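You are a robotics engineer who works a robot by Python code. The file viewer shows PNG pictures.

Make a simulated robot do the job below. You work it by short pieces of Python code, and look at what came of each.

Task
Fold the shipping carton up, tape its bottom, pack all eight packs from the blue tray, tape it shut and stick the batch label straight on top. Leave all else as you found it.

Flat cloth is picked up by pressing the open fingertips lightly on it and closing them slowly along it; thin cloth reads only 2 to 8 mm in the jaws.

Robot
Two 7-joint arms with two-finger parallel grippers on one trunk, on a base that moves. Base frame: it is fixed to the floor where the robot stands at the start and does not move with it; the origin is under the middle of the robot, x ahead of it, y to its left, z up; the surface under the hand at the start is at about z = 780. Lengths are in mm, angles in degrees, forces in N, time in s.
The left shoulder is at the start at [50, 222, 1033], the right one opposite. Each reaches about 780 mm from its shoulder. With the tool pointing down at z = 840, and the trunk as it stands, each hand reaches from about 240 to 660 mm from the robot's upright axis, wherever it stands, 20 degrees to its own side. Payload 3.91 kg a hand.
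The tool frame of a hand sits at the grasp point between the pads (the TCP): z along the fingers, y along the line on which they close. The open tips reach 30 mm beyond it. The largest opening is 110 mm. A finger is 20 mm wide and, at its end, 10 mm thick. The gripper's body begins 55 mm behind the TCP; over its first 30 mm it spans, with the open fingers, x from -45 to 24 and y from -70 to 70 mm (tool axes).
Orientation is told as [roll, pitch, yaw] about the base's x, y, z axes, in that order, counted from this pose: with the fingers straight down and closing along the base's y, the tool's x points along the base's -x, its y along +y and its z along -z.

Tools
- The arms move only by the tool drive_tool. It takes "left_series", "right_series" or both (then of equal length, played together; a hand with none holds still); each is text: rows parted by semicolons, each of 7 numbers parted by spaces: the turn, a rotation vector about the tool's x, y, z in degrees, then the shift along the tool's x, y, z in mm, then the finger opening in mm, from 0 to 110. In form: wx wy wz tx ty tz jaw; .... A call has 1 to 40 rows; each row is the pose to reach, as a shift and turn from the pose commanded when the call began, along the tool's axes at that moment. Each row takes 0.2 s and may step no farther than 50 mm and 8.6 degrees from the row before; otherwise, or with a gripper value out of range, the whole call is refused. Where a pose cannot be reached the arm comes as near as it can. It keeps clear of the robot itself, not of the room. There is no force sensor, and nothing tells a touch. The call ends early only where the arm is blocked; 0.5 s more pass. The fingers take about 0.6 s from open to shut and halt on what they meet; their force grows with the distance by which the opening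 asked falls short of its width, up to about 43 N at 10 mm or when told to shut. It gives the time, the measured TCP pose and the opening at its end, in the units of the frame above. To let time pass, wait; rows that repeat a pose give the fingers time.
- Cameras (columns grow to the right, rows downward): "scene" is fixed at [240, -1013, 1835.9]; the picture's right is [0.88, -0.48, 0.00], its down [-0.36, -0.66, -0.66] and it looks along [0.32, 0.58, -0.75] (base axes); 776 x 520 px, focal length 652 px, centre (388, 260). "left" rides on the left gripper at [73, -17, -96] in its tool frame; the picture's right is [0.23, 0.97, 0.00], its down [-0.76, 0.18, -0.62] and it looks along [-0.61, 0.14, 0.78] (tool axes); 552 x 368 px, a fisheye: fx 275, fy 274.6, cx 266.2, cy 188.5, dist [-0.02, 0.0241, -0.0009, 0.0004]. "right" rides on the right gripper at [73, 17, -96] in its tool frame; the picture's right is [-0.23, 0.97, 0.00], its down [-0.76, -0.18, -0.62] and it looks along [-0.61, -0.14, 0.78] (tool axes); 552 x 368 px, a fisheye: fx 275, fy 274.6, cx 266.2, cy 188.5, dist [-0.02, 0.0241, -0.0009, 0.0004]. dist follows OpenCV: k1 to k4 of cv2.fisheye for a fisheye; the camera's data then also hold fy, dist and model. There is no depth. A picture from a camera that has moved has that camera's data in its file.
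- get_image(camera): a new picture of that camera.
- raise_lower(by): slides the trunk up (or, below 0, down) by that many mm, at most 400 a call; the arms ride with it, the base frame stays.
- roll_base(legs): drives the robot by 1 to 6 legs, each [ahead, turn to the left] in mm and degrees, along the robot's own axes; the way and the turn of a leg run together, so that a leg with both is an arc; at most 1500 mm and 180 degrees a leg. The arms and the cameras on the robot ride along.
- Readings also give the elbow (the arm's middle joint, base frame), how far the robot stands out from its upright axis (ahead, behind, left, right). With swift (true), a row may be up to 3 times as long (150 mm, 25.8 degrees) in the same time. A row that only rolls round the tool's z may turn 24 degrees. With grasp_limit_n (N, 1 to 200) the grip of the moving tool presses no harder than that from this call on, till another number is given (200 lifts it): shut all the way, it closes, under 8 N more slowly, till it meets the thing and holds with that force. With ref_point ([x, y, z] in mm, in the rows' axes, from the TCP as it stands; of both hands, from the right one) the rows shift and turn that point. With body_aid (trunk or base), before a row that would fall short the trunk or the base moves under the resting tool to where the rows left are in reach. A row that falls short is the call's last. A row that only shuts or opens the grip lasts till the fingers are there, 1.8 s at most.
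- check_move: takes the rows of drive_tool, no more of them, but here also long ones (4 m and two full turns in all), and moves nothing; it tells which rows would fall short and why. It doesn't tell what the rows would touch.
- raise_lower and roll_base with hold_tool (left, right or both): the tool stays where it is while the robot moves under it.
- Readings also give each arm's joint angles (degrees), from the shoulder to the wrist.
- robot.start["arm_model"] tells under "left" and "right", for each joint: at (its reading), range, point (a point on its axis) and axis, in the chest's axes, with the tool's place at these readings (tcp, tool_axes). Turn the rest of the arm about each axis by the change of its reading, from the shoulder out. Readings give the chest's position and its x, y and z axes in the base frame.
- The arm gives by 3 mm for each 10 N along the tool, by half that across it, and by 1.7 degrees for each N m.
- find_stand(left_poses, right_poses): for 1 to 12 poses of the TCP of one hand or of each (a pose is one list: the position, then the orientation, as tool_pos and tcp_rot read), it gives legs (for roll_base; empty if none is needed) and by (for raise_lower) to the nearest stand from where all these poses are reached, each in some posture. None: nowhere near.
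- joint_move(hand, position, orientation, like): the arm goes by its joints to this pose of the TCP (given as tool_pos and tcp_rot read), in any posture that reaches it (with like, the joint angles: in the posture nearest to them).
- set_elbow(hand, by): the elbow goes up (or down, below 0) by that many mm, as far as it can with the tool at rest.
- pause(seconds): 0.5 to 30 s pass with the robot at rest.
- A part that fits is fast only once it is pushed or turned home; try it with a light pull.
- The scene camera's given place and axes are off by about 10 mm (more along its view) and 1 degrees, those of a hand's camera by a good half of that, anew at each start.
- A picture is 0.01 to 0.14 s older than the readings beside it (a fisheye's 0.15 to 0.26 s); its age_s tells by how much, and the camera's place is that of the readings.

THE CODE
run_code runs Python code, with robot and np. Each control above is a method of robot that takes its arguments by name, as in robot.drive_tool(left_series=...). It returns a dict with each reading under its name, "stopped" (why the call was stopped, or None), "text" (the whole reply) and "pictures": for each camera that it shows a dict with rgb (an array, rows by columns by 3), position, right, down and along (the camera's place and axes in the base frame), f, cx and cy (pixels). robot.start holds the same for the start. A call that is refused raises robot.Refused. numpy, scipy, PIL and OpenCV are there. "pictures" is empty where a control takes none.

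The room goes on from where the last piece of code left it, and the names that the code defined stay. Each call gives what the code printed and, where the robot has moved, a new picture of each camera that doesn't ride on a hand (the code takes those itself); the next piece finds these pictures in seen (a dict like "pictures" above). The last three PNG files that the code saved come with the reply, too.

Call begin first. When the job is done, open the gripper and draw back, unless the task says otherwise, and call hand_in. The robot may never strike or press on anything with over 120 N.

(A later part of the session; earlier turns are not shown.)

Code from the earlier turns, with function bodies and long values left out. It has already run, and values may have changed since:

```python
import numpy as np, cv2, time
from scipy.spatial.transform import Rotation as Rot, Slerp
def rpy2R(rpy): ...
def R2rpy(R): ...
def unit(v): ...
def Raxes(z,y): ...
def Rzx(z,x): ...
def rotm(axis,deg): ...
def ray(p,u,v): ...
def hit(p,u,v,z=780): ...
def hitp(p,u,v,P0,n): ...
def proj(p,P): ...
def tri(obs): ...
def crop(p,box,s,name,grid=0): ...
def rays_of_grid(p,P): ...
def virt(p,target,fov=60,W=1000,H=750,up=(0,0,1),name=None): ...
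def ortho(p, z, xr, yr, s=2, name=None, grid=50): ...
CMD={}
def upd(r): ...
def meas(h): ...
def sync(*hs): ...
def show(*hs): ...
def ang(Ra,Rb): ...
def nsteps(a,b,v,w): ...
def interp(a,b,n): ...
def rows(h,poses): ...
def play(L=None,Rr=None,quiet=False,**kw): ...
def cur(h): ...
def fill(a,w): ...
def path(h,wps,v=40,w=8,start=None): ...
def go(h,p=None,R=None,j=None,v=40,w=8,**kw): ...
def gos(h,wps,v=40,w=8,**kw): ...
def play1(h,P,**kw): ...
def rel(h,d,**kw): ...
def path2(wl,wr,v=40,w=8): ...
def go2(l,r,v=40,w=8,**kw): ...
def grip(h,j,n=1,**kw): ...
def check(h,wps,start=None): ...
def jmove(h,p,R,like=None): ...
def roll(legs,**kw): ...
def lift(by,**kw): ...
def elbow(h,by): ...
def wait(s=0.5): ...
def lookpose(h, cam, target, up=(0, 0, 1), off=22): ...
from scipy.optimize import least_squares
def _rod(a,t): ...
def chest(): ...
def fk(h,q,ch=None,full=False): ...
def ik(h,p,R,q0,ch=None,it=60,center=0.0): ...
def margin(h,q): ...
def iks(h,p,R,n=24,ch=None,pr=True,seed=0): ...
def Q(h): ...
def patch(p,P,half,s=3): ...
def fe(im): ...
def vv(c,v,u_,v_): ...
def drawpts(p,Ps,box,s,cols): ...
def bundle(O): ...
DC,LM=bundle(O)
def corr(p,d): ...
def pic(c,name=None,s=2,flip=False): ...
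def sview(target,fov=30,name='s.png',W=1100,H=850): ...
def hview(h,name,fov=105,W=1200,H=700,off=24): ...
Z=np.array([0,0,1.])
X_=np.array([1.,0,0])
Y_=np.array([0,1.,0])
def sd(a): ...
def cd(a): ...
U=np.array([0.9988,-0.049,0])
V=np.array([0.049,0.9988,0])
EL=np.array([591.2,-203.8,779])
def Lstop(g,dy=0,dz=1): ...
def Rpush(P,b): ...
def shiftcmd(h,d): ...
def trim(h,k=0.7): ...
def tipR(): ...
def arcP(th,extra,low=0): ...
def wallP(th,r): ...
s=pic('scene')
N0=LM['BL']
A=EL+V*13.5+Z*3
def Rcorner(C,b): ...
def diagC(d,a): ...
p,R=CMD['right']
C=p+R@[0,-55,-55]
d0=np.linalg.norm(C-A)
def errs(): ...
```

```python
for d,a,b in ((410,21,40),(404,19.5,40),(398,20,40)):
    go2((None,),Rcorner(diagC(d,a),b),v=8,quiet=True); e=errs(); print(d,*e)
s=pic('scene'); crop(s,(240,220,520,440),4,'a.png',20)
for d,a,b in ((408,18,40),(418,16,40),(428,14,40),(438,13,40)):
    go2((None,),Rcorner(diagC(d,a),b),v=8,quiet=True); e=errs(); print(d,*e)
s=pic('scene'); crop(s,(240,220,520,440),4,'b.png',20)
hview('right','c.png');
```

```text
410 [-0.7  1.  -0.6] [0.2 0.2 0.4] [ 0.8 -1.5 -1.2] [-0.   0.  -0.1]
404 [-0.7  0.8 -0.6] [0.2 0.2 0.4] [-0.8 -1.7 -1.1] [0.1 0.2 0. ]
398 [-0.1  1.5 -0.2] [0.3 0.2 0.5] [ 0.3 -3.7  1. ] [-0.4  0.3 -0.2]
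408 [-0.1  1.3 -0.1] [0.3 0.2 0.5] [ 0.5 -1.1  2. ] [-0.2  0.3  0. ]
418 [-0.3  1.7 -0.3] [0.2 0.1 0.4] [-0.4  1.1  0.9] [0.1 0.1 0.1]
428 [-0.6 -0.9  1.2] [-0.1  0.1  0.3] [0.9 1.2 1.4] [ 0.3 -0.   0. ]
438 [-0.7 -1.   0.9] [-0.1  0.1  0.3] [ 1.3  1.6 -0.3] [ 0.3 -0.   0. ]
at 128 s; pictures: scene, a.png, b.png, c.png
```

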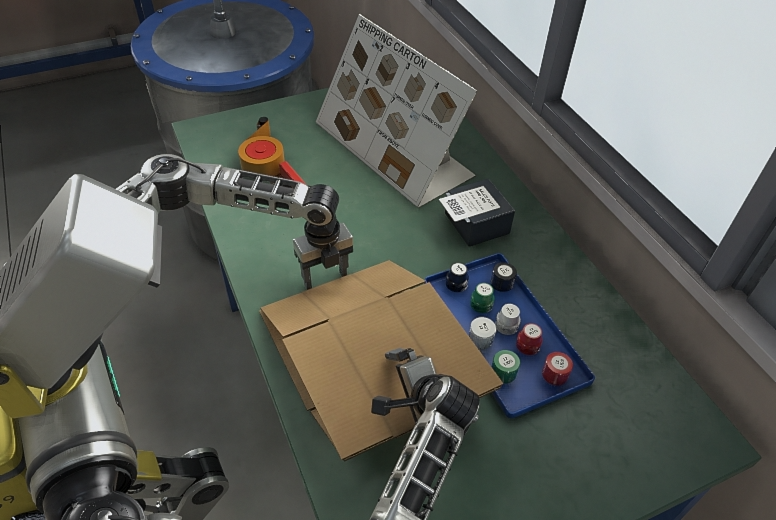

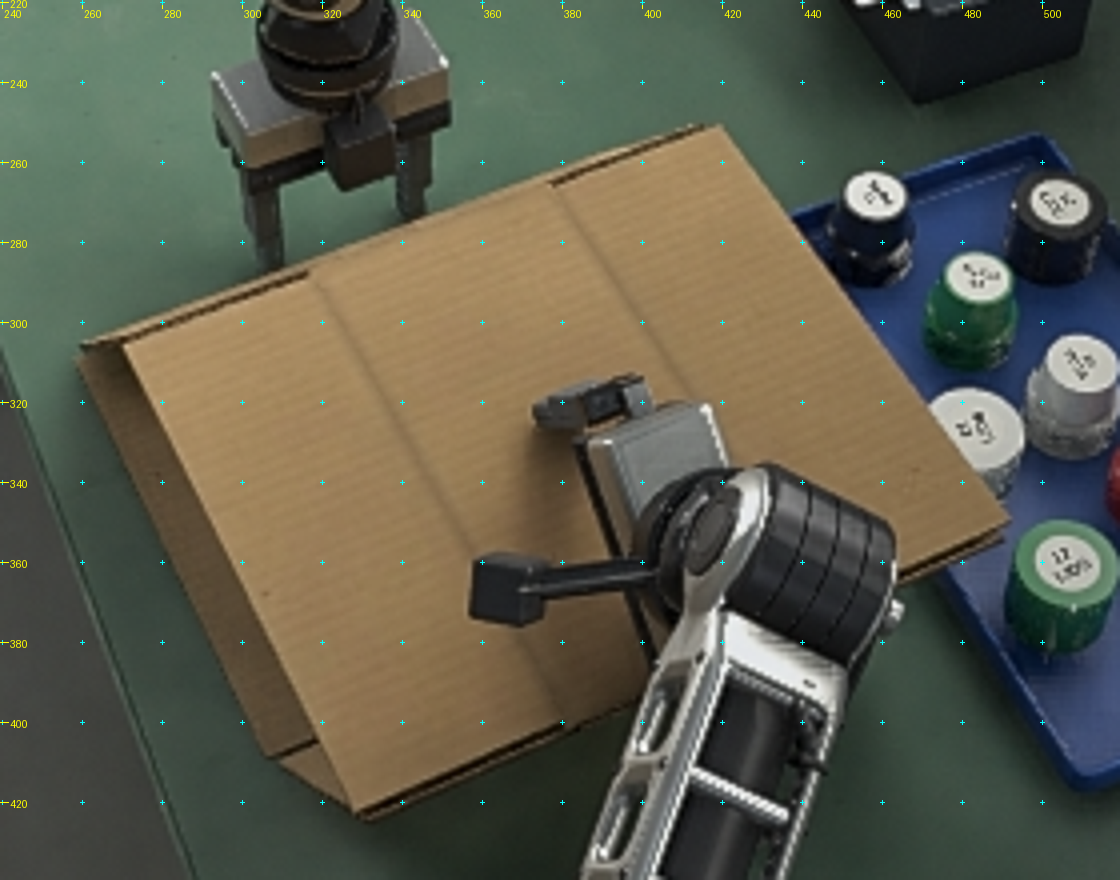

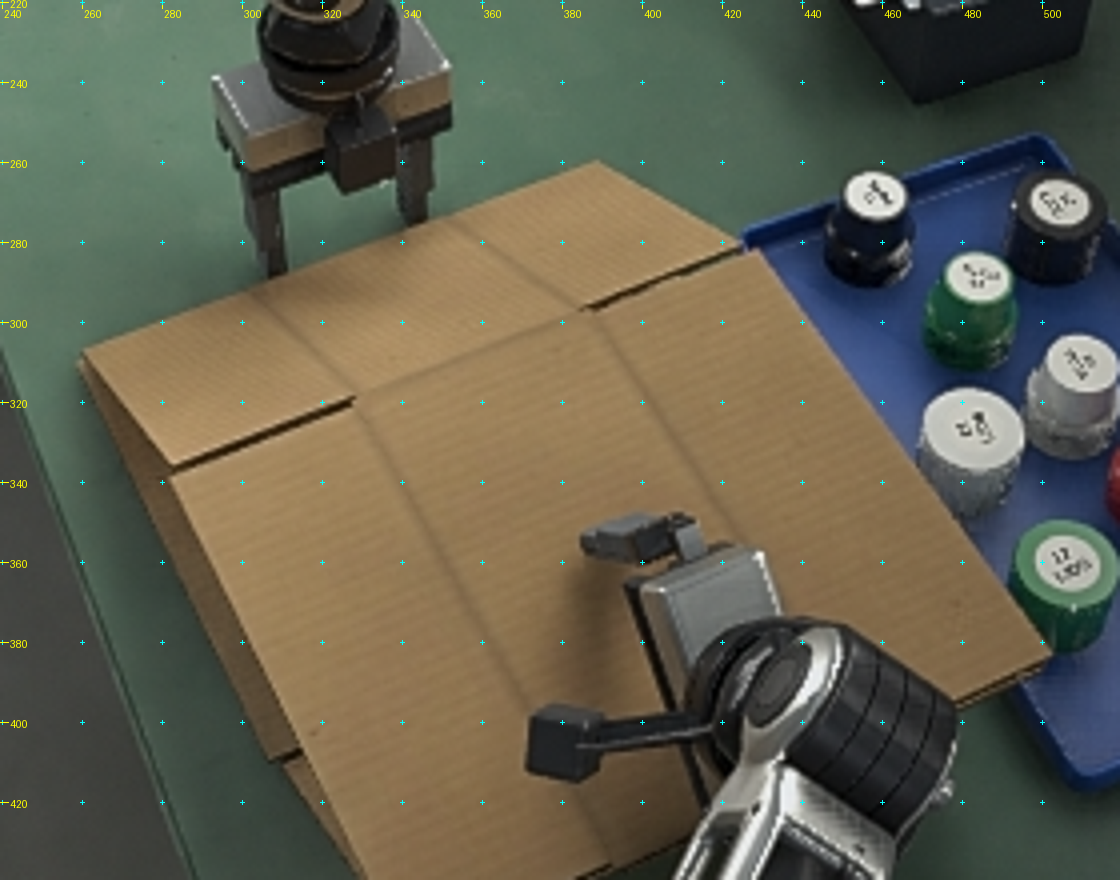

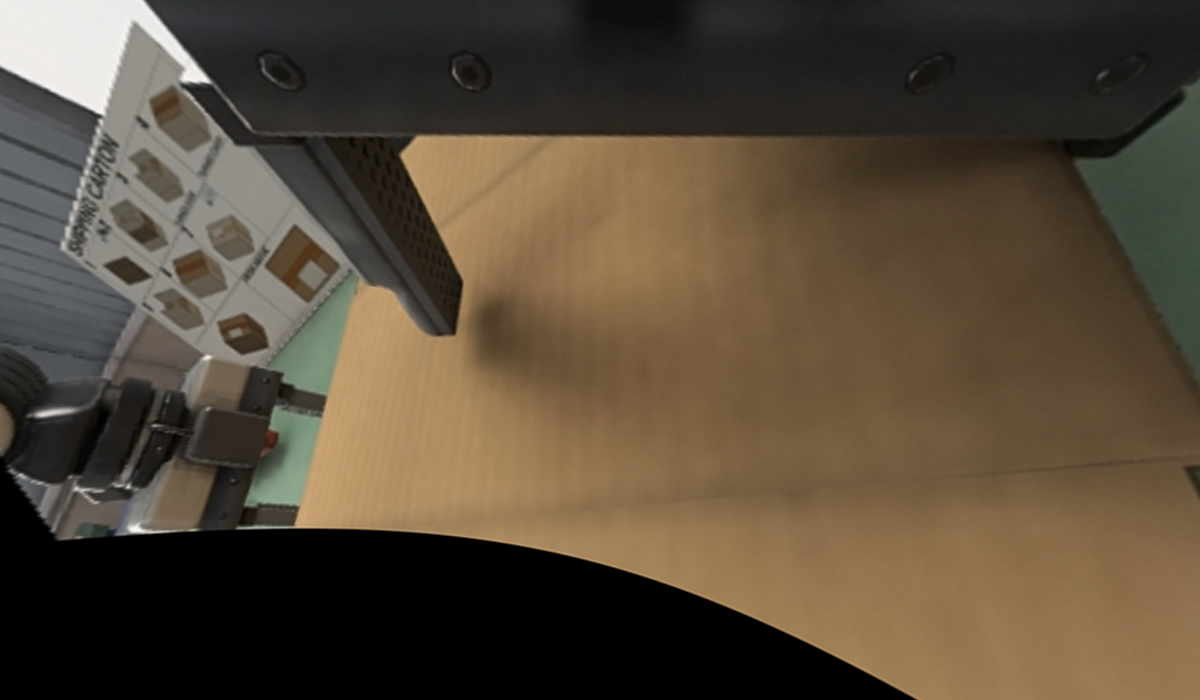

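```python
p,R=CMD['right']
go('right',p-V*25-Z*5,v=10)
go2((CMD['left'][0]+V*30+Z*10,),(CMD['right'][0]-R[:,2]*70-V*40,),v=20)
go2(((500,-120,980),),((430,-740,1000),))
s=pic('scene'); crop(s,(240,240,520,500),4,'a.png',20)
```

```text
R p [ 574.  -565.3  869.2] rpy [40.1  0.  -3. ] w 110.1 err [ 0.5 -1.1 -0.5] [ 0.1 -0.  -0.2] q [ 68  41 -60  79 104 -79  33] elb [ 316 -813  964]
L p [ 591.5 -150.   822.6] rpy [ -0.1  -0.1 -92.4] w 69.9 err [-2.3 -0.1  1.4] [-0.1  0.1  0.4] q [ 87  42 -91  76  89 -86 -57] elb [ 346   -1 1029]
R p [ 568.8 -648.9  923.1] rpy [40.2  0.  -2.8] w 110.1 err [-0.6  0.1 -0.3] [ 0.2 -0.   0. ] q [ 72  48 -55  74 109 -90  27] elb [ 293 -838  991]
L p [ 499.3 -119.4  979.5] rpy [  0.   -0.1 -92.4] w 69.9 err [-0.7  0.6 -0.5] [-0.1  0.   0.4] q [ 102   57  -82   98   99 -107  -49] elb [ 287   56 1084]
R p [ 430.8 -740.6  999.3] rpy [40.2 -0.1 -2.8] w 110.1 err [ 0.8 -0.6 -0.7] [ 0.2 -0.1  0. ] q [ 71  78 -48  97 127 -97  28] elb [ 161 -912 1031]
at 132 s; pictures: scene, a.png
```

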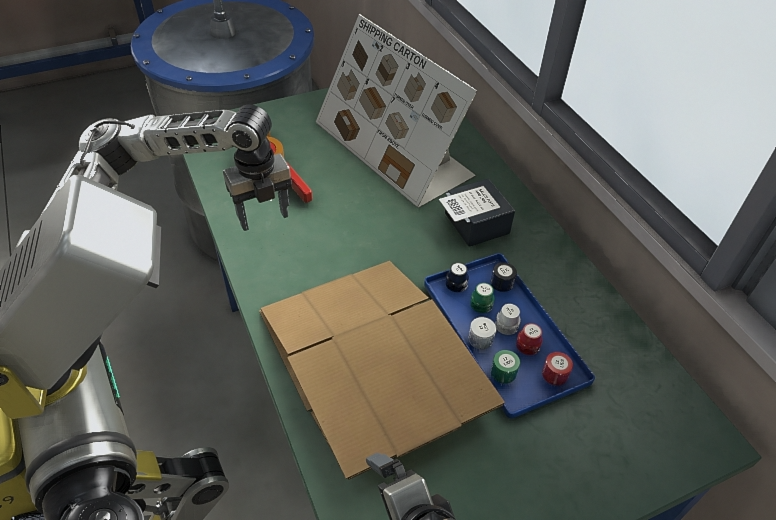

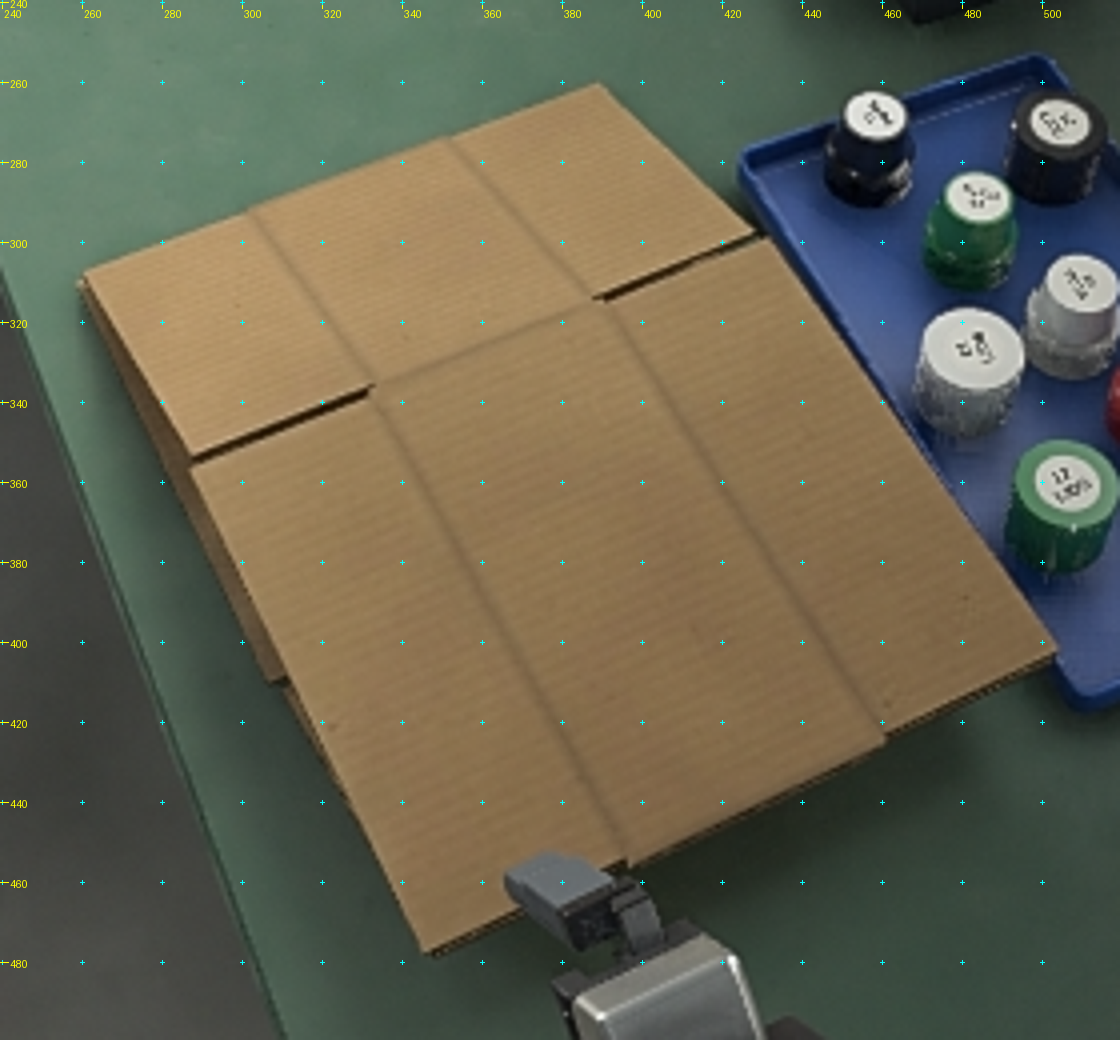

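```python
LW,WW,HH,FL=258.,177.,118.,90.
def fitpts(model,x0,obs):
    def f(x):
        M=model(x); return np.concatenate([proj(c,M[k])-np.array(uv) for c,k,uv in obs])
    s=least_squares(f,x0); print('fit',s.x,'res',s.fun); return s.x
def lying(x):
    x0,y0,yaw,th=x[:4]; u=np.array([cd(yaw),sd(yaw),0]); v=np.array([-sd(yaw),cd(yaw),0]); P0=np.array([x0,y0,783.]); w=-v*cd(th)+Z*sd(th); n=v*sd(th)+Z*cd(th)
    M={}
    for e,sg in(('n',-1),('f',1)):
        M['L0'+e]=P0+w*3+n*3+sg*147*u; M['L1'+e]=P0+w*(WW-1)+n*3+sg*147*u
        M['T0'+e]=P0+w*WW-v*4+Z*3+sg*151*u; M['T1'+e]=P0+w*WW-v*(LW-1)+Z*3+sg*151*u
        M['B1'+e]=P0-v*(LW-1)+sg*151*u
    return M
obs=[(s,'L0n',(260,308)),(s,'L0f',(389,260)),(s,'L1n',(287.3,353.3)),(s,'L1f',(428,297.3)),(s,'T0n',(286.8,356)),(s,'T0f',(431.3,298.7)),(s,'T1n',(345.3,477.3)),(s,'T1f',(503.5,402)),(s,'B1n',(306.5,410))]
xc=fitpts(lying,[590,-195,-2.8,17],obs)
print('table edge',[hit(s,*uv,780) for uv in[(240,267),(275,386),(311,499)]])
print('tray',[hit(s,*uv,800) for uv in[(424,279),(511,414),(594,377),(500,253)]])
```

```text
fit [ 589.2 -194.5   -2.6   18.4] res [ 0.1 -0.5 -0.1  0.3  0.1 -0.1 -0.1  0.3 -0.3  0.4 -0.1  0.2 -0.2 -0.3  0.2 -0.4  0.3  0.3]
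table edge [array([447.9, -61.5, 780. ]), array([ 397.3, -368.8,  780. ]), array([ 364.6, -593.5,  780. ])]
tray [array([ 768.2, -294. ,  800. ]), array([ 737.6, -636.1,  800. ]), array([ 920.3, -649.9,  800. ]), array([ 953.4, -310.4,  800. ])]
at 132 s; pictures: none, as the robot has not moved
```

```python
def tubeT(yaw,pitch=0,rollv=0):
    # columns a,v,n ; pitch=90 -> axis a points down
    return rotm(Z,yaw)@rotm(Y_,pitch)@rotm(X_,rollv)
def flapgrip(side,c,T,th,r=88.5,depth=45):
    a,v,zz=T.T; w=-v*cd(th)+zz*sd(th); n=v*sd(th)+zz*cd(th); sg=1 if side=='left' else -1
    P=c+sg*(v*LW/2+n*1.5)+(r-WW/2)*w+a*(-147+depth-30)
    return P,Rzx(a,-w)
def cen(x):
    T=tubeT(x[2]); a,v,zz=T.T; w=-v*cd(x[3])+zz*sd(x[3]); return np.array([x[0],x[1],783.])-v*LW/2+w*WW/2,T
c0,T0=cen(xc); th0=xc[3]
go2(((430,-150,1000),),((400,-680,1000),),quiet=True)
roll([[-190,0]])
for h in('left','right'):
    p,R=flapgrip(h,c0,T0,th0,88.5,-30); print(h,p,R2rpy(R)); iks(h,p,R)
```

```text
None [-137.7, -396.9, -1.7] [427.0, 293.0, 538.0, 577.0]
left [ 378.7 -268.7  812.3] [ 90.  -18.4 -92.6]
[ 37  40 -74 111 -46 -66  24] m 33 elb [ 71   0 851]
[ 12  26 -42 111 -52 -46   4] m 33 elb [-10 -54 776]
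[ -1   5 -20 111 -46 -27 -24] m 28 elb [ -70 -151  743]
[  48   41  -88  111  137   72 -149] m 23 elb [100   5 884]
[ -3  -2 -15 111 141  22 143] m 21 elb [ -81 -185  743]
right [ 367.1 -527.3  809.5] [ 90.  -18.4 -92.6]
[  8  20 -39 110 124  46 -37] m 34 elb [ -38 -705  762]
[ -1   5 -24 110 -55 -32 127] m 28 elb [ -79 -634  743]
[  80   29 -127  110  -25  -93 -164] m 8 elb [ 166 -751  981]
at 134 s; pictures: scene
```

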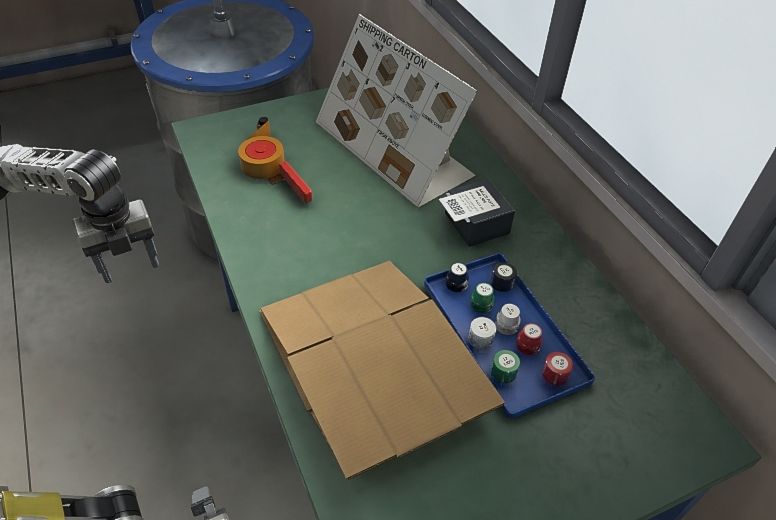

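```python
def track(h,poses,q0,ch=None,pr=True,every=4,center=0.3):
    q=np.array(q0,float); out=[]; worst=0
    for P in poses:
        q,e=ik(h,P[0],P[1],q,ch,it=12,center=center); out.append(q.copy()); worst=max(worst,e)
    out=np.array(out); m=[margin(h,q) for q in out]
    if pr:
        print(' ',h,'worst err %.1f'%worst,'min margin %.0f'%min(m),'max step',np.abs(np.diff(out,axis=0)).max(0).astype(int),'min|q6| %.0f'%np.abs(out[:,5]).min())
        if every:
            for i in list(range(0,len(out),every))+[len(out)-1]: print('    ',i,np.round(out[i]).astype(int))
    return out,worst,min(m)
def states(a,b,n): return [np.array(a,float)+(np.array(b,float)-np.array(a,float))*t for t in np.arange(1,n+1)/n]
def gp(h,st,depth=45): return flapgrip(h,st[:3],tubeT(st[3],st[4],st[5]),st[6],88.5,depth)
s0=np.r_[c0-60*T0[:,0],xc[2],0,0,th0]
s1=np.r_[c0[0]-70,-400,960,-2,0,0,90]
s2=np.r_[420,-400,960,-2,90,0,90]
SS=[s0]+states(s0,s1,10)+states(s1,s2,12)
for h in('left','right'):
    for q in iks(h,*gp(h,s0),pr=False):
        print(np.round(q)); track(h,[gp(h,x) for x in SS],q,every=11)
```

```text
[ 39.  39. -75. 108. -45. -65.  25.]
  left worst err 0.3 min margin 4 max step [13  9 11 19 16 11  9] min|q6| 62
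     0 [ 38  39 -73 108 -45 -64  24]
     11 [ 34  26 -37 129 -12 -77  45]
     22 [ 117    9  -94   36  106 -111   28]
     22 [ 117    9  -94   36  106 -111   28]
[ 14.  25. -42. 108. -51. -45.   4.]
  left worst err 0.2 min margin 4 max step [19 17 17 19 28 15 23] min|q6| 45
     0 [ 14  25 -42 108 -51 -45   4]
     11 [ 25  13 -26 129 -15 -73  29]
     22 [ 117    9  -94   36  106 -111   28]
     22 [ 117    9  -94   36  106 -111   28]
[  2.   5. -20. 108. -46. -27. -23.]
  left worst err 0.3 min margin 4 max step [18 18 16 19 28 16 24] min|q6| 28
     0 [  2   7 -22 108 -47 -28 -21]
     11 [ 23   9 -23 129 -16 -72  24]
     22 [ 117    9  -94   36  106 -111   28]
     22 [ 117    9  -94   36  106 -111   28]
[  50.   40.  -88.  108.  139.   71. -148.]
  left worst err 128.2 min margin 1 max step [42 37 84 75 82 14 52] min|q6| 69
     0 [  50   40  -88  108  139   71 -148]
     11 [  20    0  -19  129  163   69 -165]
     22 [ 116  -10  146    3   38  114 -171]
     22 [ 116  -10  146    3   38  114 -171]
[ -1.  -2. -15. 108. 141.  22. 143.]
  left worst err 109.0 min margin 1 max step [38  6 66 48 51 16  5] min|q6| 22
     0 [ -1  -2 -15 108 141  22 143]
     11 [ 15 -22  -8 129 163  62 170]
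     22 [127 -22 130  36  52 104 171]
     22 [127 -22 130  36  52 104 171]
[ 11.  19. -39. 107. 125.  45. -37.]
  right worst err 125.4 min margin 1 max step [42 21 75 60 63 14 26] min|q6| 45
     0 [ 10  19 -38 107 125  45 -37]
     11 [  35   22  -39  128  163   80 -135]
     22 [ 118  -12  146    8   38  114 -171]
     22 [ 118  -12  146    8   38  114 -171]
[  2.   6. -25. 107. -55. -32. 128.]
  right worst err 0.2 min margin 4 max step [19 14 16 19 28 11 21] min|q6| 30
     0 [  1   3 -23 107 -54 -30 126]
     11 [ 33  20 -38 128 -18 -79  43]
     22 [ 117    8  -94   36  107 -111   31]
     22 [ 117    8  -94   36  107 -111   31]
[  80.   28. -127.  107.  -24.  -91. -163.]
  right worst err 315.9 min margin 1 max step [23 16 25 63 53 93 21] min|q6| 21
     0 [  80   28 -127  107  -24  -91 -163]
     11 [ 152  -22 -146  137   44  -80 -171]
     22 [ 122    7 -110   36  -59  106 -151]
     22 [ 122    7 -110   36  -59  106 -151]
at 134 s; pictures: none, as the robot has not moved
```

```python
go2((None,None,16),(None,None,16),quiet=True)
for h,like in(('right',[8,15,-33,115,-52,-42,135]),('left',[25,33,-58,115,-46,-58,14])):
    p,R=flapgrip(h,c0,T0,th0,88.5,-70)
    jmove(h,p+Z*70,R,like=like)
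go2(flapgrip('left',c0,T0,th0,95,-30),flapgrip('right',c0,T0,th0,88.5,-20),v=25)
hview('left','a.png'); hview('right','b.png');
```

```text
R p [ 327.5 -525.6  879.2] rpy [ 90.1 -18.2 -92.6] w 15.9 err [0. 0. 0.] [0. 0. 0.] q [ 51  41 -87 127 -37 -86 162] elb [  92 -796  894]
L p [ 339.  -265.2  881.8] rpy [ 90.  -18.3 -92.5] w 16.3 err [0. 0. 0.] [0. 0. 0.] q [ 54  46 -88 128 -35 -81  22] elb [100  24 915]
L p [ 377.2 -276.8  814.8] rpy [ 90.  -18.4 -92.5] w 16.3 err [-1.2 -2.   0.4] [-0.   0.   0.1] q [ 51  40 -90 111 -41 -75  31] elb [109  -3 891]
R p [ 375.4 -527.4  810.6] rpy [ 90.  -18.8 -92.6] w 15.9 err [-1.7  0.4  1.1] [-0.4  0.  -0. ] q [ 38  36 -75 108 -46 -70 165] elb [  60 -780  841]
at 146 s; pictures: scene, a.png, b.png
```

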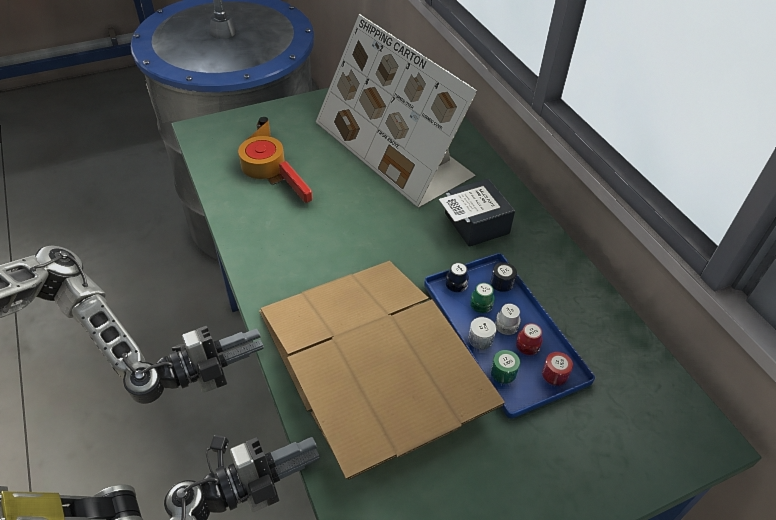

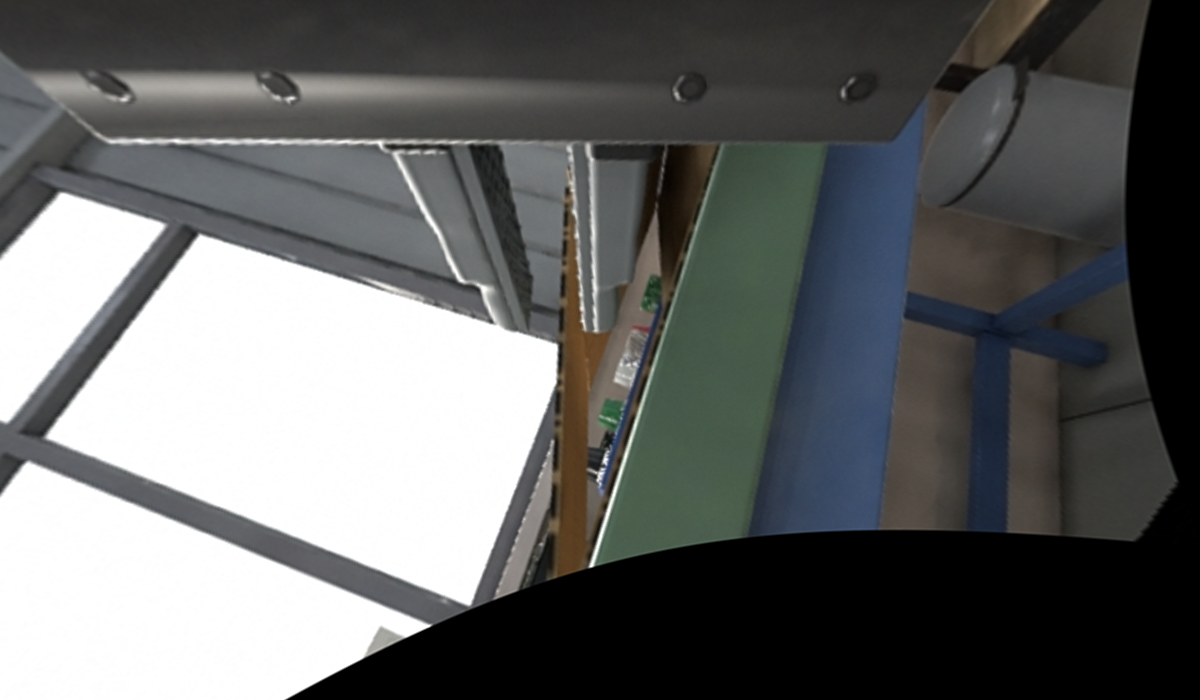

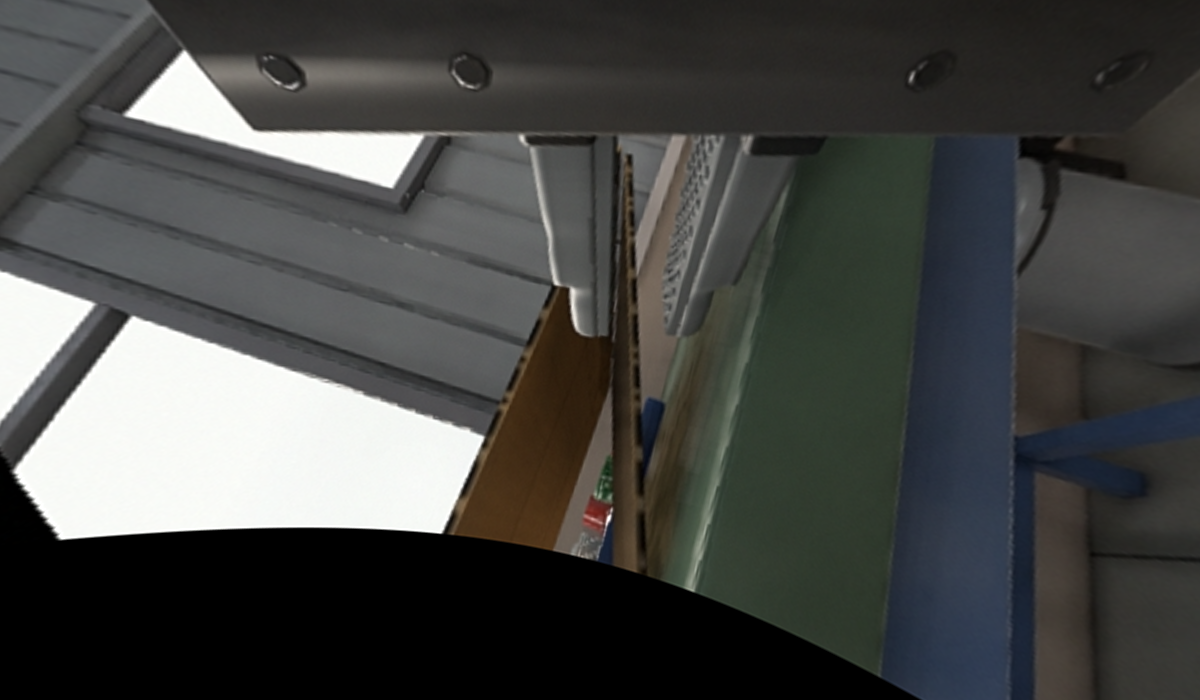

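```python
a0=T0[:,0]
go('right',*flapgrip('right',c0,T0,th0,88.5,22),v=15)
grip('right',0)
c1_=c0-60*a0
go2(flapgrip('left',c1_,T0,th0,95,-10),flapgrip('right',c1_,T0,th0,88.5,22),v=12)
go('left',*flapgrip('left',c1_,T0,th0,92,45),v=15)
hview('left','a.png');
```

```text
R p [ 419.1 -529.8  809.9] rpy [ 90.  -18.8 -92.6] w 15.9 err [ 0.1 -0.1  0.4] [-0.4  0.  -0. ] q [ 33  30 -63 100 -47 -59 160] elb [  57 -750  819]
R p [ 419.2 -529.7  809.6] rpy [ 89.8 -18.6 -92.6] w 2.2 err [ 0.2 -0.   0.1] [-0.2  0.2 -0.1] q [ 33  30 -63 100 -47 -59 160] elb [  57 -750  819]
L p [ 338.3 -274.8  814.8] rpy [ 90.  -18.3 -92.5] w 16.3 err [-0.1 -1.8  0.4] [ 0.1 -0.   0.1] q [ 47  42 -92 118 -45 -79  29] elb [ 90   8 884]
R p [ 358.2 -526.9  809.9] rpy [ 90.  -18.7 -92.7] w 2.2 err [-0.9  0.1  0.4] [-0.3  0.  -0.1] q [ 24  32 -60 112 -52 -64 156] elb [  21 -764  805]
L p [ 393.5 -273.7  813.1] rpy [ 90.  -18.3 -92.5] w 16.3 err [-0.  -1.1 -0.3] [ 0.1 -0.   0.1] q [ 50  40 -88 108 -41 -72  31] elb [107  -4 887]
at 150 s; pictures: scene, a.png
```

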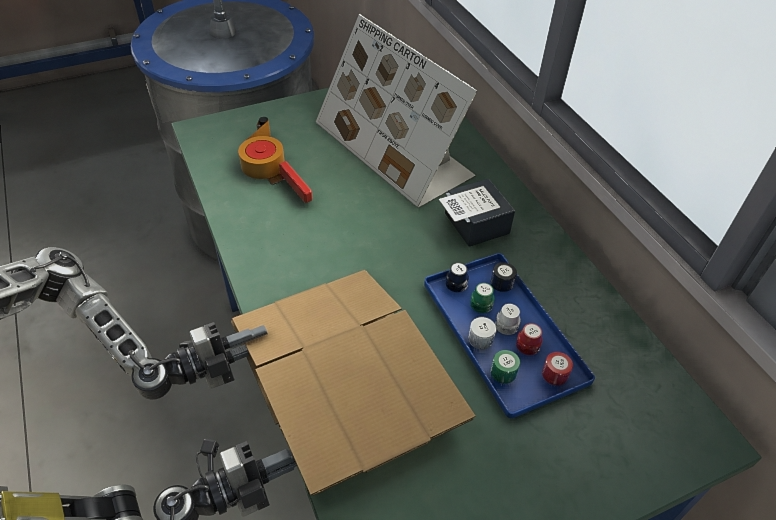

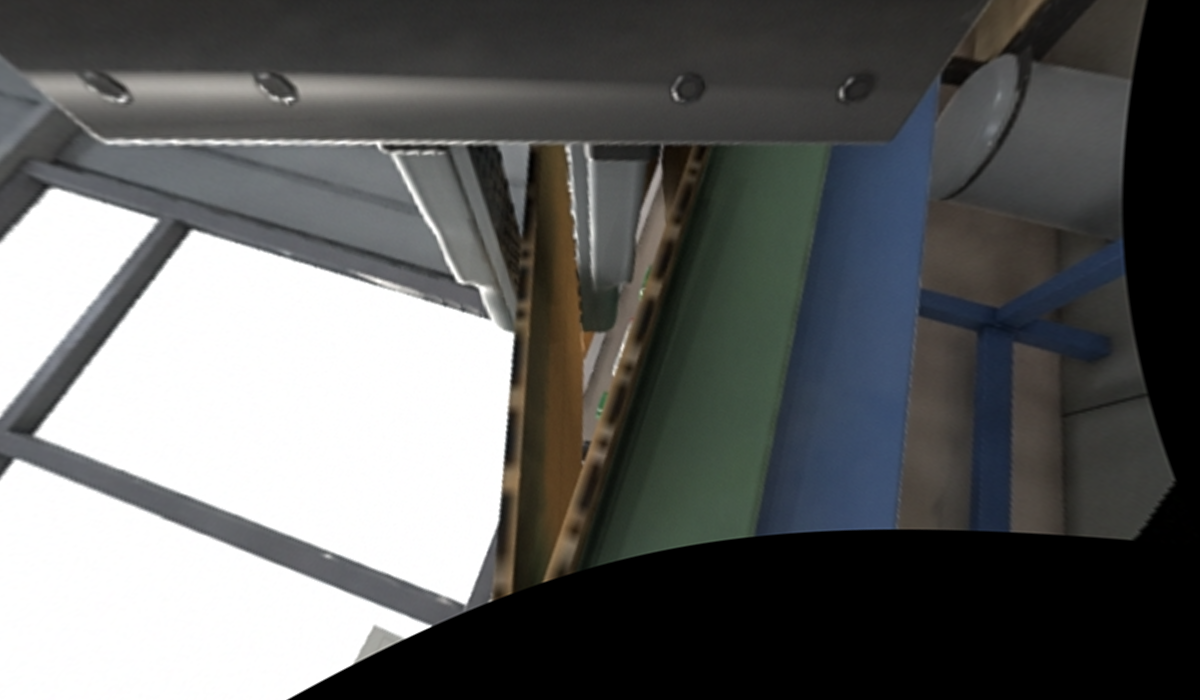

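```python
go('left',*flapgrip('left',c1_,T0,th0,88.5,45),v=15); grip('left',0)
grip('right',12); go('right',*flapgrip('right',c1_,T0,th0,88.5,45),v=12); grip('right',0)
st=np.r_[c1_,xc[2],0,0,th0]
def movest(a,b,n,**kw):
    SS=states(a,b,n); return play([(*gp('left',x),0) for x in SS],[(*gp('right',x),0) for x in SS],**kw)
st2=st.copy(); st2[2]+=60; st2[0]-=10; movest(st,st2,4); st=st2
st2=st.copy(); st2[2]+=60; st2[6]=60; movest(st,st2,10); st=st2
```

```text
L p [ 393.3 -269.4  812.6] rpy [ 90.  -18.3 -92.5] w 16.3 err [-0.4 -0.1  0.3] [ 0.1 -0.   0.1] q [ 50  40 -88 108 -41 -71  32] elb [108  -1 885]
L p [ 393.4 -271.3  813.1] rpy [ 90.5 -18.2 -92.5] w 2.6 err [-0.3 -2.   0.8] [ 0.2 -0.5  0.2] q [ 50  40 -88 108 -42 -71  32] elb [108  -1 885]
R p [ 358.4 -526.9  808.7] rpy [ 89.9 -18.4 -92.7] w 12.5 err [-0.7  0.1 -0.8] [-0.   0.1 -0.2] q [ 24  32 -60 112 -51 -64 156] elb [  17 -764  804]
R p [ 382.6 -527.7  809.8] rpy [ 89.9 -18.5 -92.6] w 12.5 err [0.5 0.3 0.3] [-0.1  0.1 -0.1] q [ 26  31 -59 107 -50 -61 157] elb [  28 -756  806]
R p [ 382.4 -527.7  809.6] rpy [ 89.8 -18.3 -92.7] w 2.6 err [0.3 0.3 0.1] [ 0.1  0.2 -0.2] q [ 26  30 -59 108 -50 -61 157] elb [  28 -758  805]
L p [ 383.4 -270.3  873.7] rpy [ 89.9 -18.4 -92.2] w 2.6 err [-0.3 -1.   1.4] [-0.   0.1  0.3] q [ 55  43 -85 118 -33 -75  23] elb [111  12 912]
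R p [ 372.7 -528.9  869.9] rpy [ 89.7 -18.7 -92.3] w 2.6 err [ 0.6 -0.9  0.4] [-0.3  0.3  0.2] q [ 29  32 -57 118 -41 -66 146] elb [  42 -769  817]
L p [ 382.  -269.1  932.5] rpy [ 89.9 -59.7 -92.4] w 2.6 err [-1.7 -0.6  0.8] [0.3 0.  0.1] q [ 52  43 -71 124 -25 -74  52] elb [104  11 904]
R p [ 372.1 -529.5  930.1] rpy [ 89.6 -59.8 -92.7] w 2.6 err [ 0.1 -0.7 -0.1] [ 0.2  0.2 -0.5] q [ 44  36 -64 124 -29 -77 105] elb [  87 -785  869]
at 157 s; pictures: scene
```

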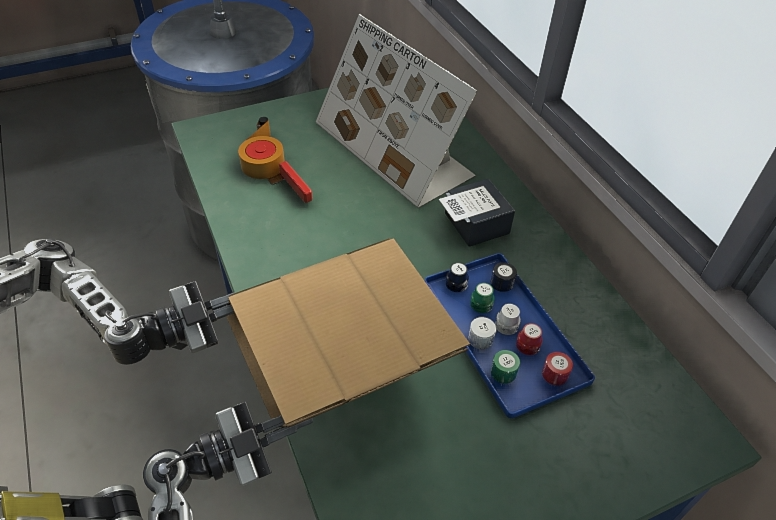

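```python
st2=st.copy(); st2[2]=975; st2[6]=90; movest(st,st2,8); st=st2
st2=st.copy(); st2[6]=125; movest(st,st2,8); st=st2
wait(2)
s=pic('scene'); crop(s,(120,150,520,480),3,'a.png',20)
st2=st.copy(); st2[6]=90; movest(st,st2,8); st=st2
cm=dict(CMD); lift(170,hold_tool='both'); show(); print([CMD[h][0]-cm[h][0] for h in cm])
```

```text
L p [ 384.3 -267.3  975. ] rpy [  7.7 -89.7  -9.9] w 2.6 err [0.6 1.  0. ] [0.1 0.3 0.4] q [ 49  40 -59 127 -18 -74  70] elb [106   3 892]
R p [ 372.3 -530.   975.3] rpy [  7.8 -89.8 -10.7] w 2.6 err [ 0.3 -1.   0.3] [ 0.   0.2 -0.3] q [ 58  39 -70 127 -19 -83  76] elb [ 112 -795  914]
L p [ 383.9 -266.8  974.9] rpy [-89.1 -55.   87. ] w 2.6 err [0.2 1.8 0.8] [0.  0.5 0.3] q [ 40  35 -49 127 -20 -72  96] elb [ 94 -16 857]
R p [ 372.1 -530.4  977. ] rpy [-90.7 -54.9  87.3] w 2.6 err [ 0.1 -1.6  1.1] [-0.1 -0.4 -0.7] q [ 66  40 -79 127 -17 -85  48] elb [ 126 -801  950]
L p [ 383.1 -269.3  977.2] rpy [-43.1 -89.9  41.1] w 2.6 err [-0.6 -1.   2.2] [-0.1  0.1  0.6] q [ 49  40 -59 127 -18 -75  70] elb [112  -1 891]
R p [ 372.8 -530.2  975.3] rpy [-90.3 -89.6  87. ] w 2.6 err [ 0.8 -1.2  0.3] [-0.4  0.  -0.7] q [ 58  38 -70 127 -19 -83  76] elb [ 113 -791  912]
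None [-136.8, -393.2, 1210.1] [-453.0, 30.0]
L p [ 383.2 -269.5  977. ] rpy [-31.7 -89.9  29.7] w 2.6 err [0. 0. 0.] [0. 0. 0.] q [ 32  38 -68 109 -48 -63  93] elb [  58   -8 1011]
R p [ 373.3 -530.6  975. ] rpy [-87.9 -89.7  84.7] w 2.6 err [0. 0. 0.] [0. 0. 0.] q [ 42  36 -81 108 -45 -74  98] elb [  74 -779 1024]
[array([-0.5, -1.2,  2. ]), array([ 1.3, -1.6,  0. ])]
at 169 s; pictures: scene, a.png
```

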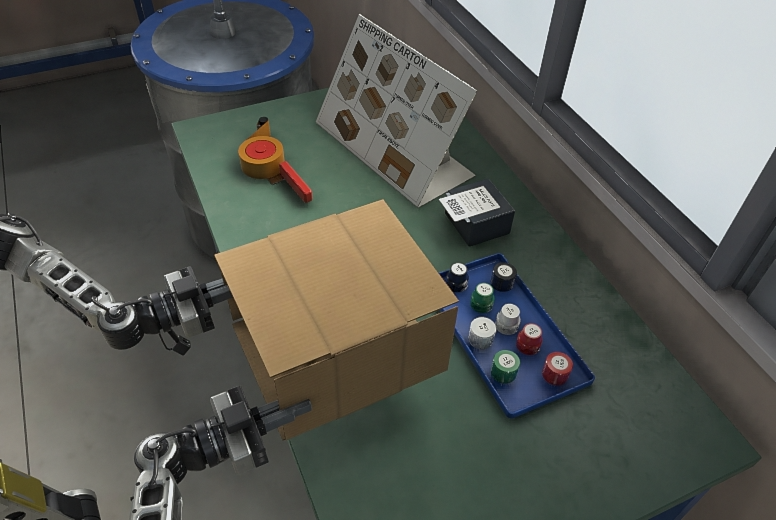

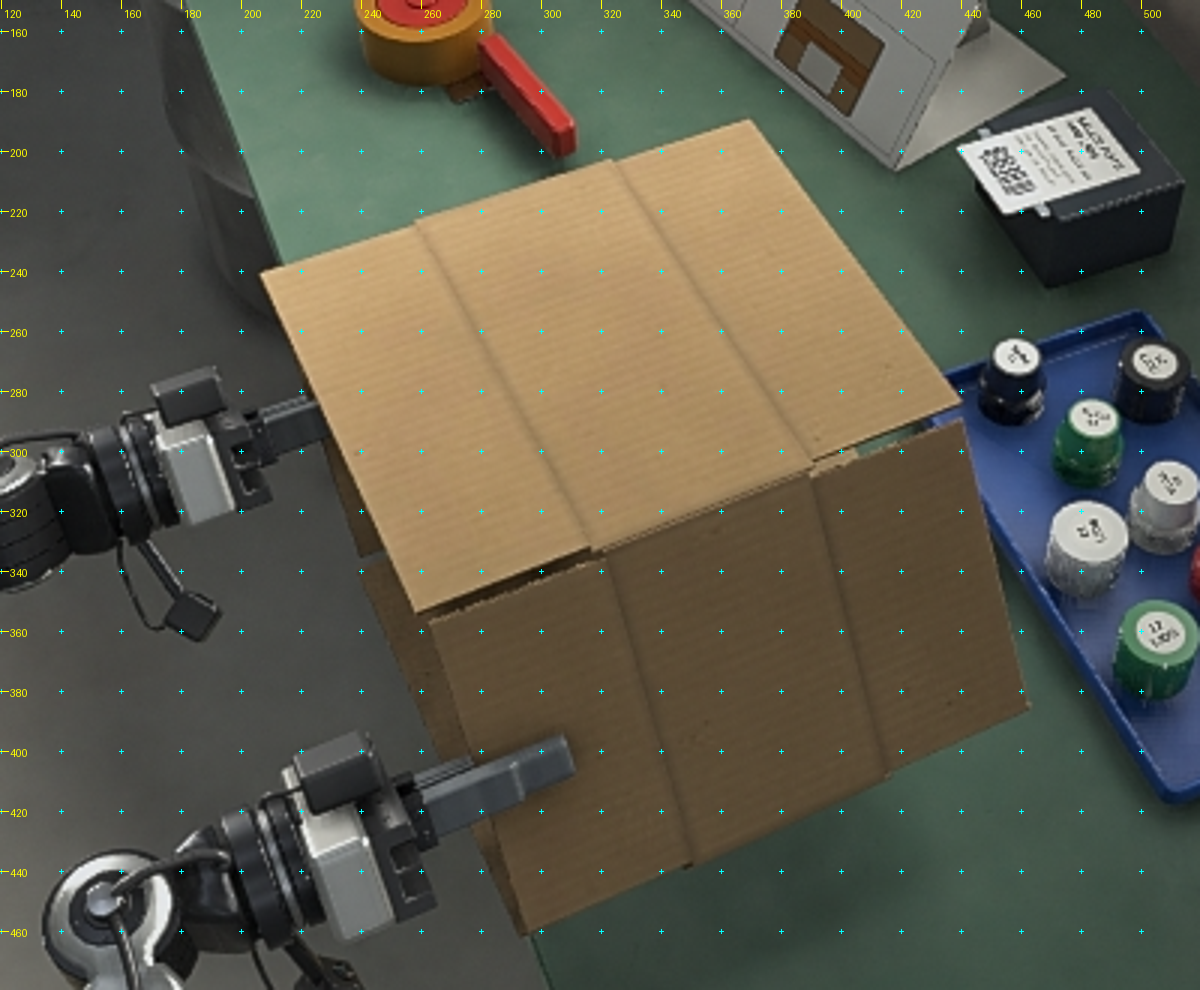

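```python
st2=st.copy(); st2[0]=400; st2[2]=985; st2[4]=90; movest(st,st2,14); st=st2
cm={h:CMD[h] for h in CMD}
roll([[165,0]]); show()
```

```text
L p [ 405.7 -273.1 1115.5] rpy [ 0.7 -0.2 -2.8] w 2.6 err [-0.1  1.1 -1.5] [ 0.7 -0.2 -0.2] q [  88   20  -66   68   78 -111   44] elb [ 206  -95 1208]
R p [ 393.6 -533.8 1117.7] rpy [-1.  -0.2 -2.1] w 2.6 err [-0.6  1.2  0.7] [-1.  -0.2  0.5] q [  90   21  -70   70   82 -109   48] elb [ 193 -717 1216]
None [28.5, -402.2, -1.2] [589.0, 293.0, 382.0, 386.0]
L p [ 573.2 -280.3 1115.5] rpy [ 0.7 -0.1 -2.9] w 2.6 err [0. 0. 0.] [0. 0. 0.] q [  88   20  -66   68   78 -111   44] elb [ 371  -98 1206]
R p [ 559.6 -540.6 1117.1] rpy [-0.9  0.  -2.2] w 2.6 err [0. 0. 0.] [0. 0. 0.] q [  90   21  -70   70   82 -109   48] elb [ 354 -723 1219]
at 174 s; pictures: scene
```

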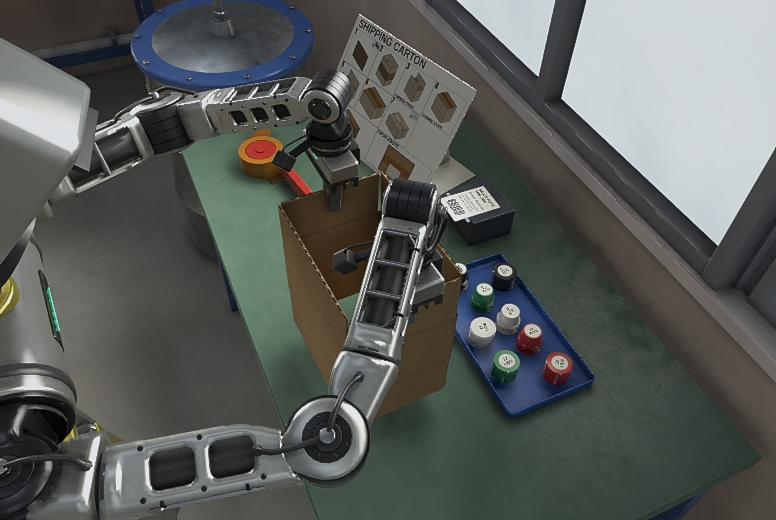

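```python
c=(meas('left')[0]+meas('right')[0])/2
st=np.r_[c[0],c[1],c[2]-132,-2.6,90,0,90]
LW=259.5
st2=st.copy(); st2[0]=570; st2[1]=-400; st2[2]=940; movest(st,st2,5); st=st2
st2=st.copy(); st2[2]=931.5; movest(st,st2,3); st=st2
go2((None,None,30),(None,None,30)); wait(1)
go2((CMD['left'][0]+Z*70,None,30),(CMD['right'][0]+Z*70,None,30),v=20)
hview('left','a.png'); hview('right','b.png');
```

```text
L p [ 576.2 -269.  1072.6] rpy [ 0.6 -0.1 -3. ] w 2.6 err [ 0.2 -0.1  0.6] [ 0.6 -0.1 -0.4] q [  88   24  -75   70   82 -103   43] elb [ 365  -81 1206]
R p [ 562.9 -530.6 1071.7] rpy [-0.2  0.  -2.6] w 2.6 err [-1.1  0.5 -0.3] [-0.2  0.   0. ] q [  88   22  -75   70   83 -103   49] elb [ 353 -719 1203]
L p [ 577.8 -268.6 1064.4] rpy [ 0.7 -0.2 -3. ] w 2.6 err [1.8 0.3 0.9] [ 0.7 -0.2 -0.4] q [  87   24  -75   70   82 -102   43] elb [ 366  -81 1199]
R p [ 565.  -530.2 1065.1] rpy [-0.2 -0.1 -2.6] w 2.6 err [1.  0.9 1.6] [-0.2 -0.1 -0. ] q [  87   21  -75   70   82 -102   49] elb [ 356 -719 1197]
L p [ 574.1 -270.  1063.2] rpy [-0.9  0.  -2.9] w 29.5 err [-1.9 -1.1 -0.3] [-0.9  0.  -0.3] q [  86   25  -74   71   83 -102   44] elb [ 365  -78 1199]
R p [ 562.  -525.5 1065.6] rpy [ 1.1  0.3 -2.6] w 29.6 err [-2.   5.6  2.1] [ 1.1  0.2 -0. ] q [  86   22  -74   71   83 -102   49] elb [ 355 -722 1198]
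L p [ 576.5 -272.7 1133.2] rpy [-0.9  0.1 -3.1] w 29.5 err [ 0.5 -3.8 -0.3] [-0.9  0.1 -0.5] q [  94   23  -75   67   88 -106   43] elb [ 371  -84 1238]
R p [ 561.9 -528.5 1133.9] rpy [ 1.   0.4 -2.6] w 29.6 err [-2.1  2.6  0.4] [ 1.   0.4 -0. ] q [  94   20  -75   67   89 -106   48] elb [ 355 -716 1244]
at 180 s; pictures: scene, a.png, b.png
```

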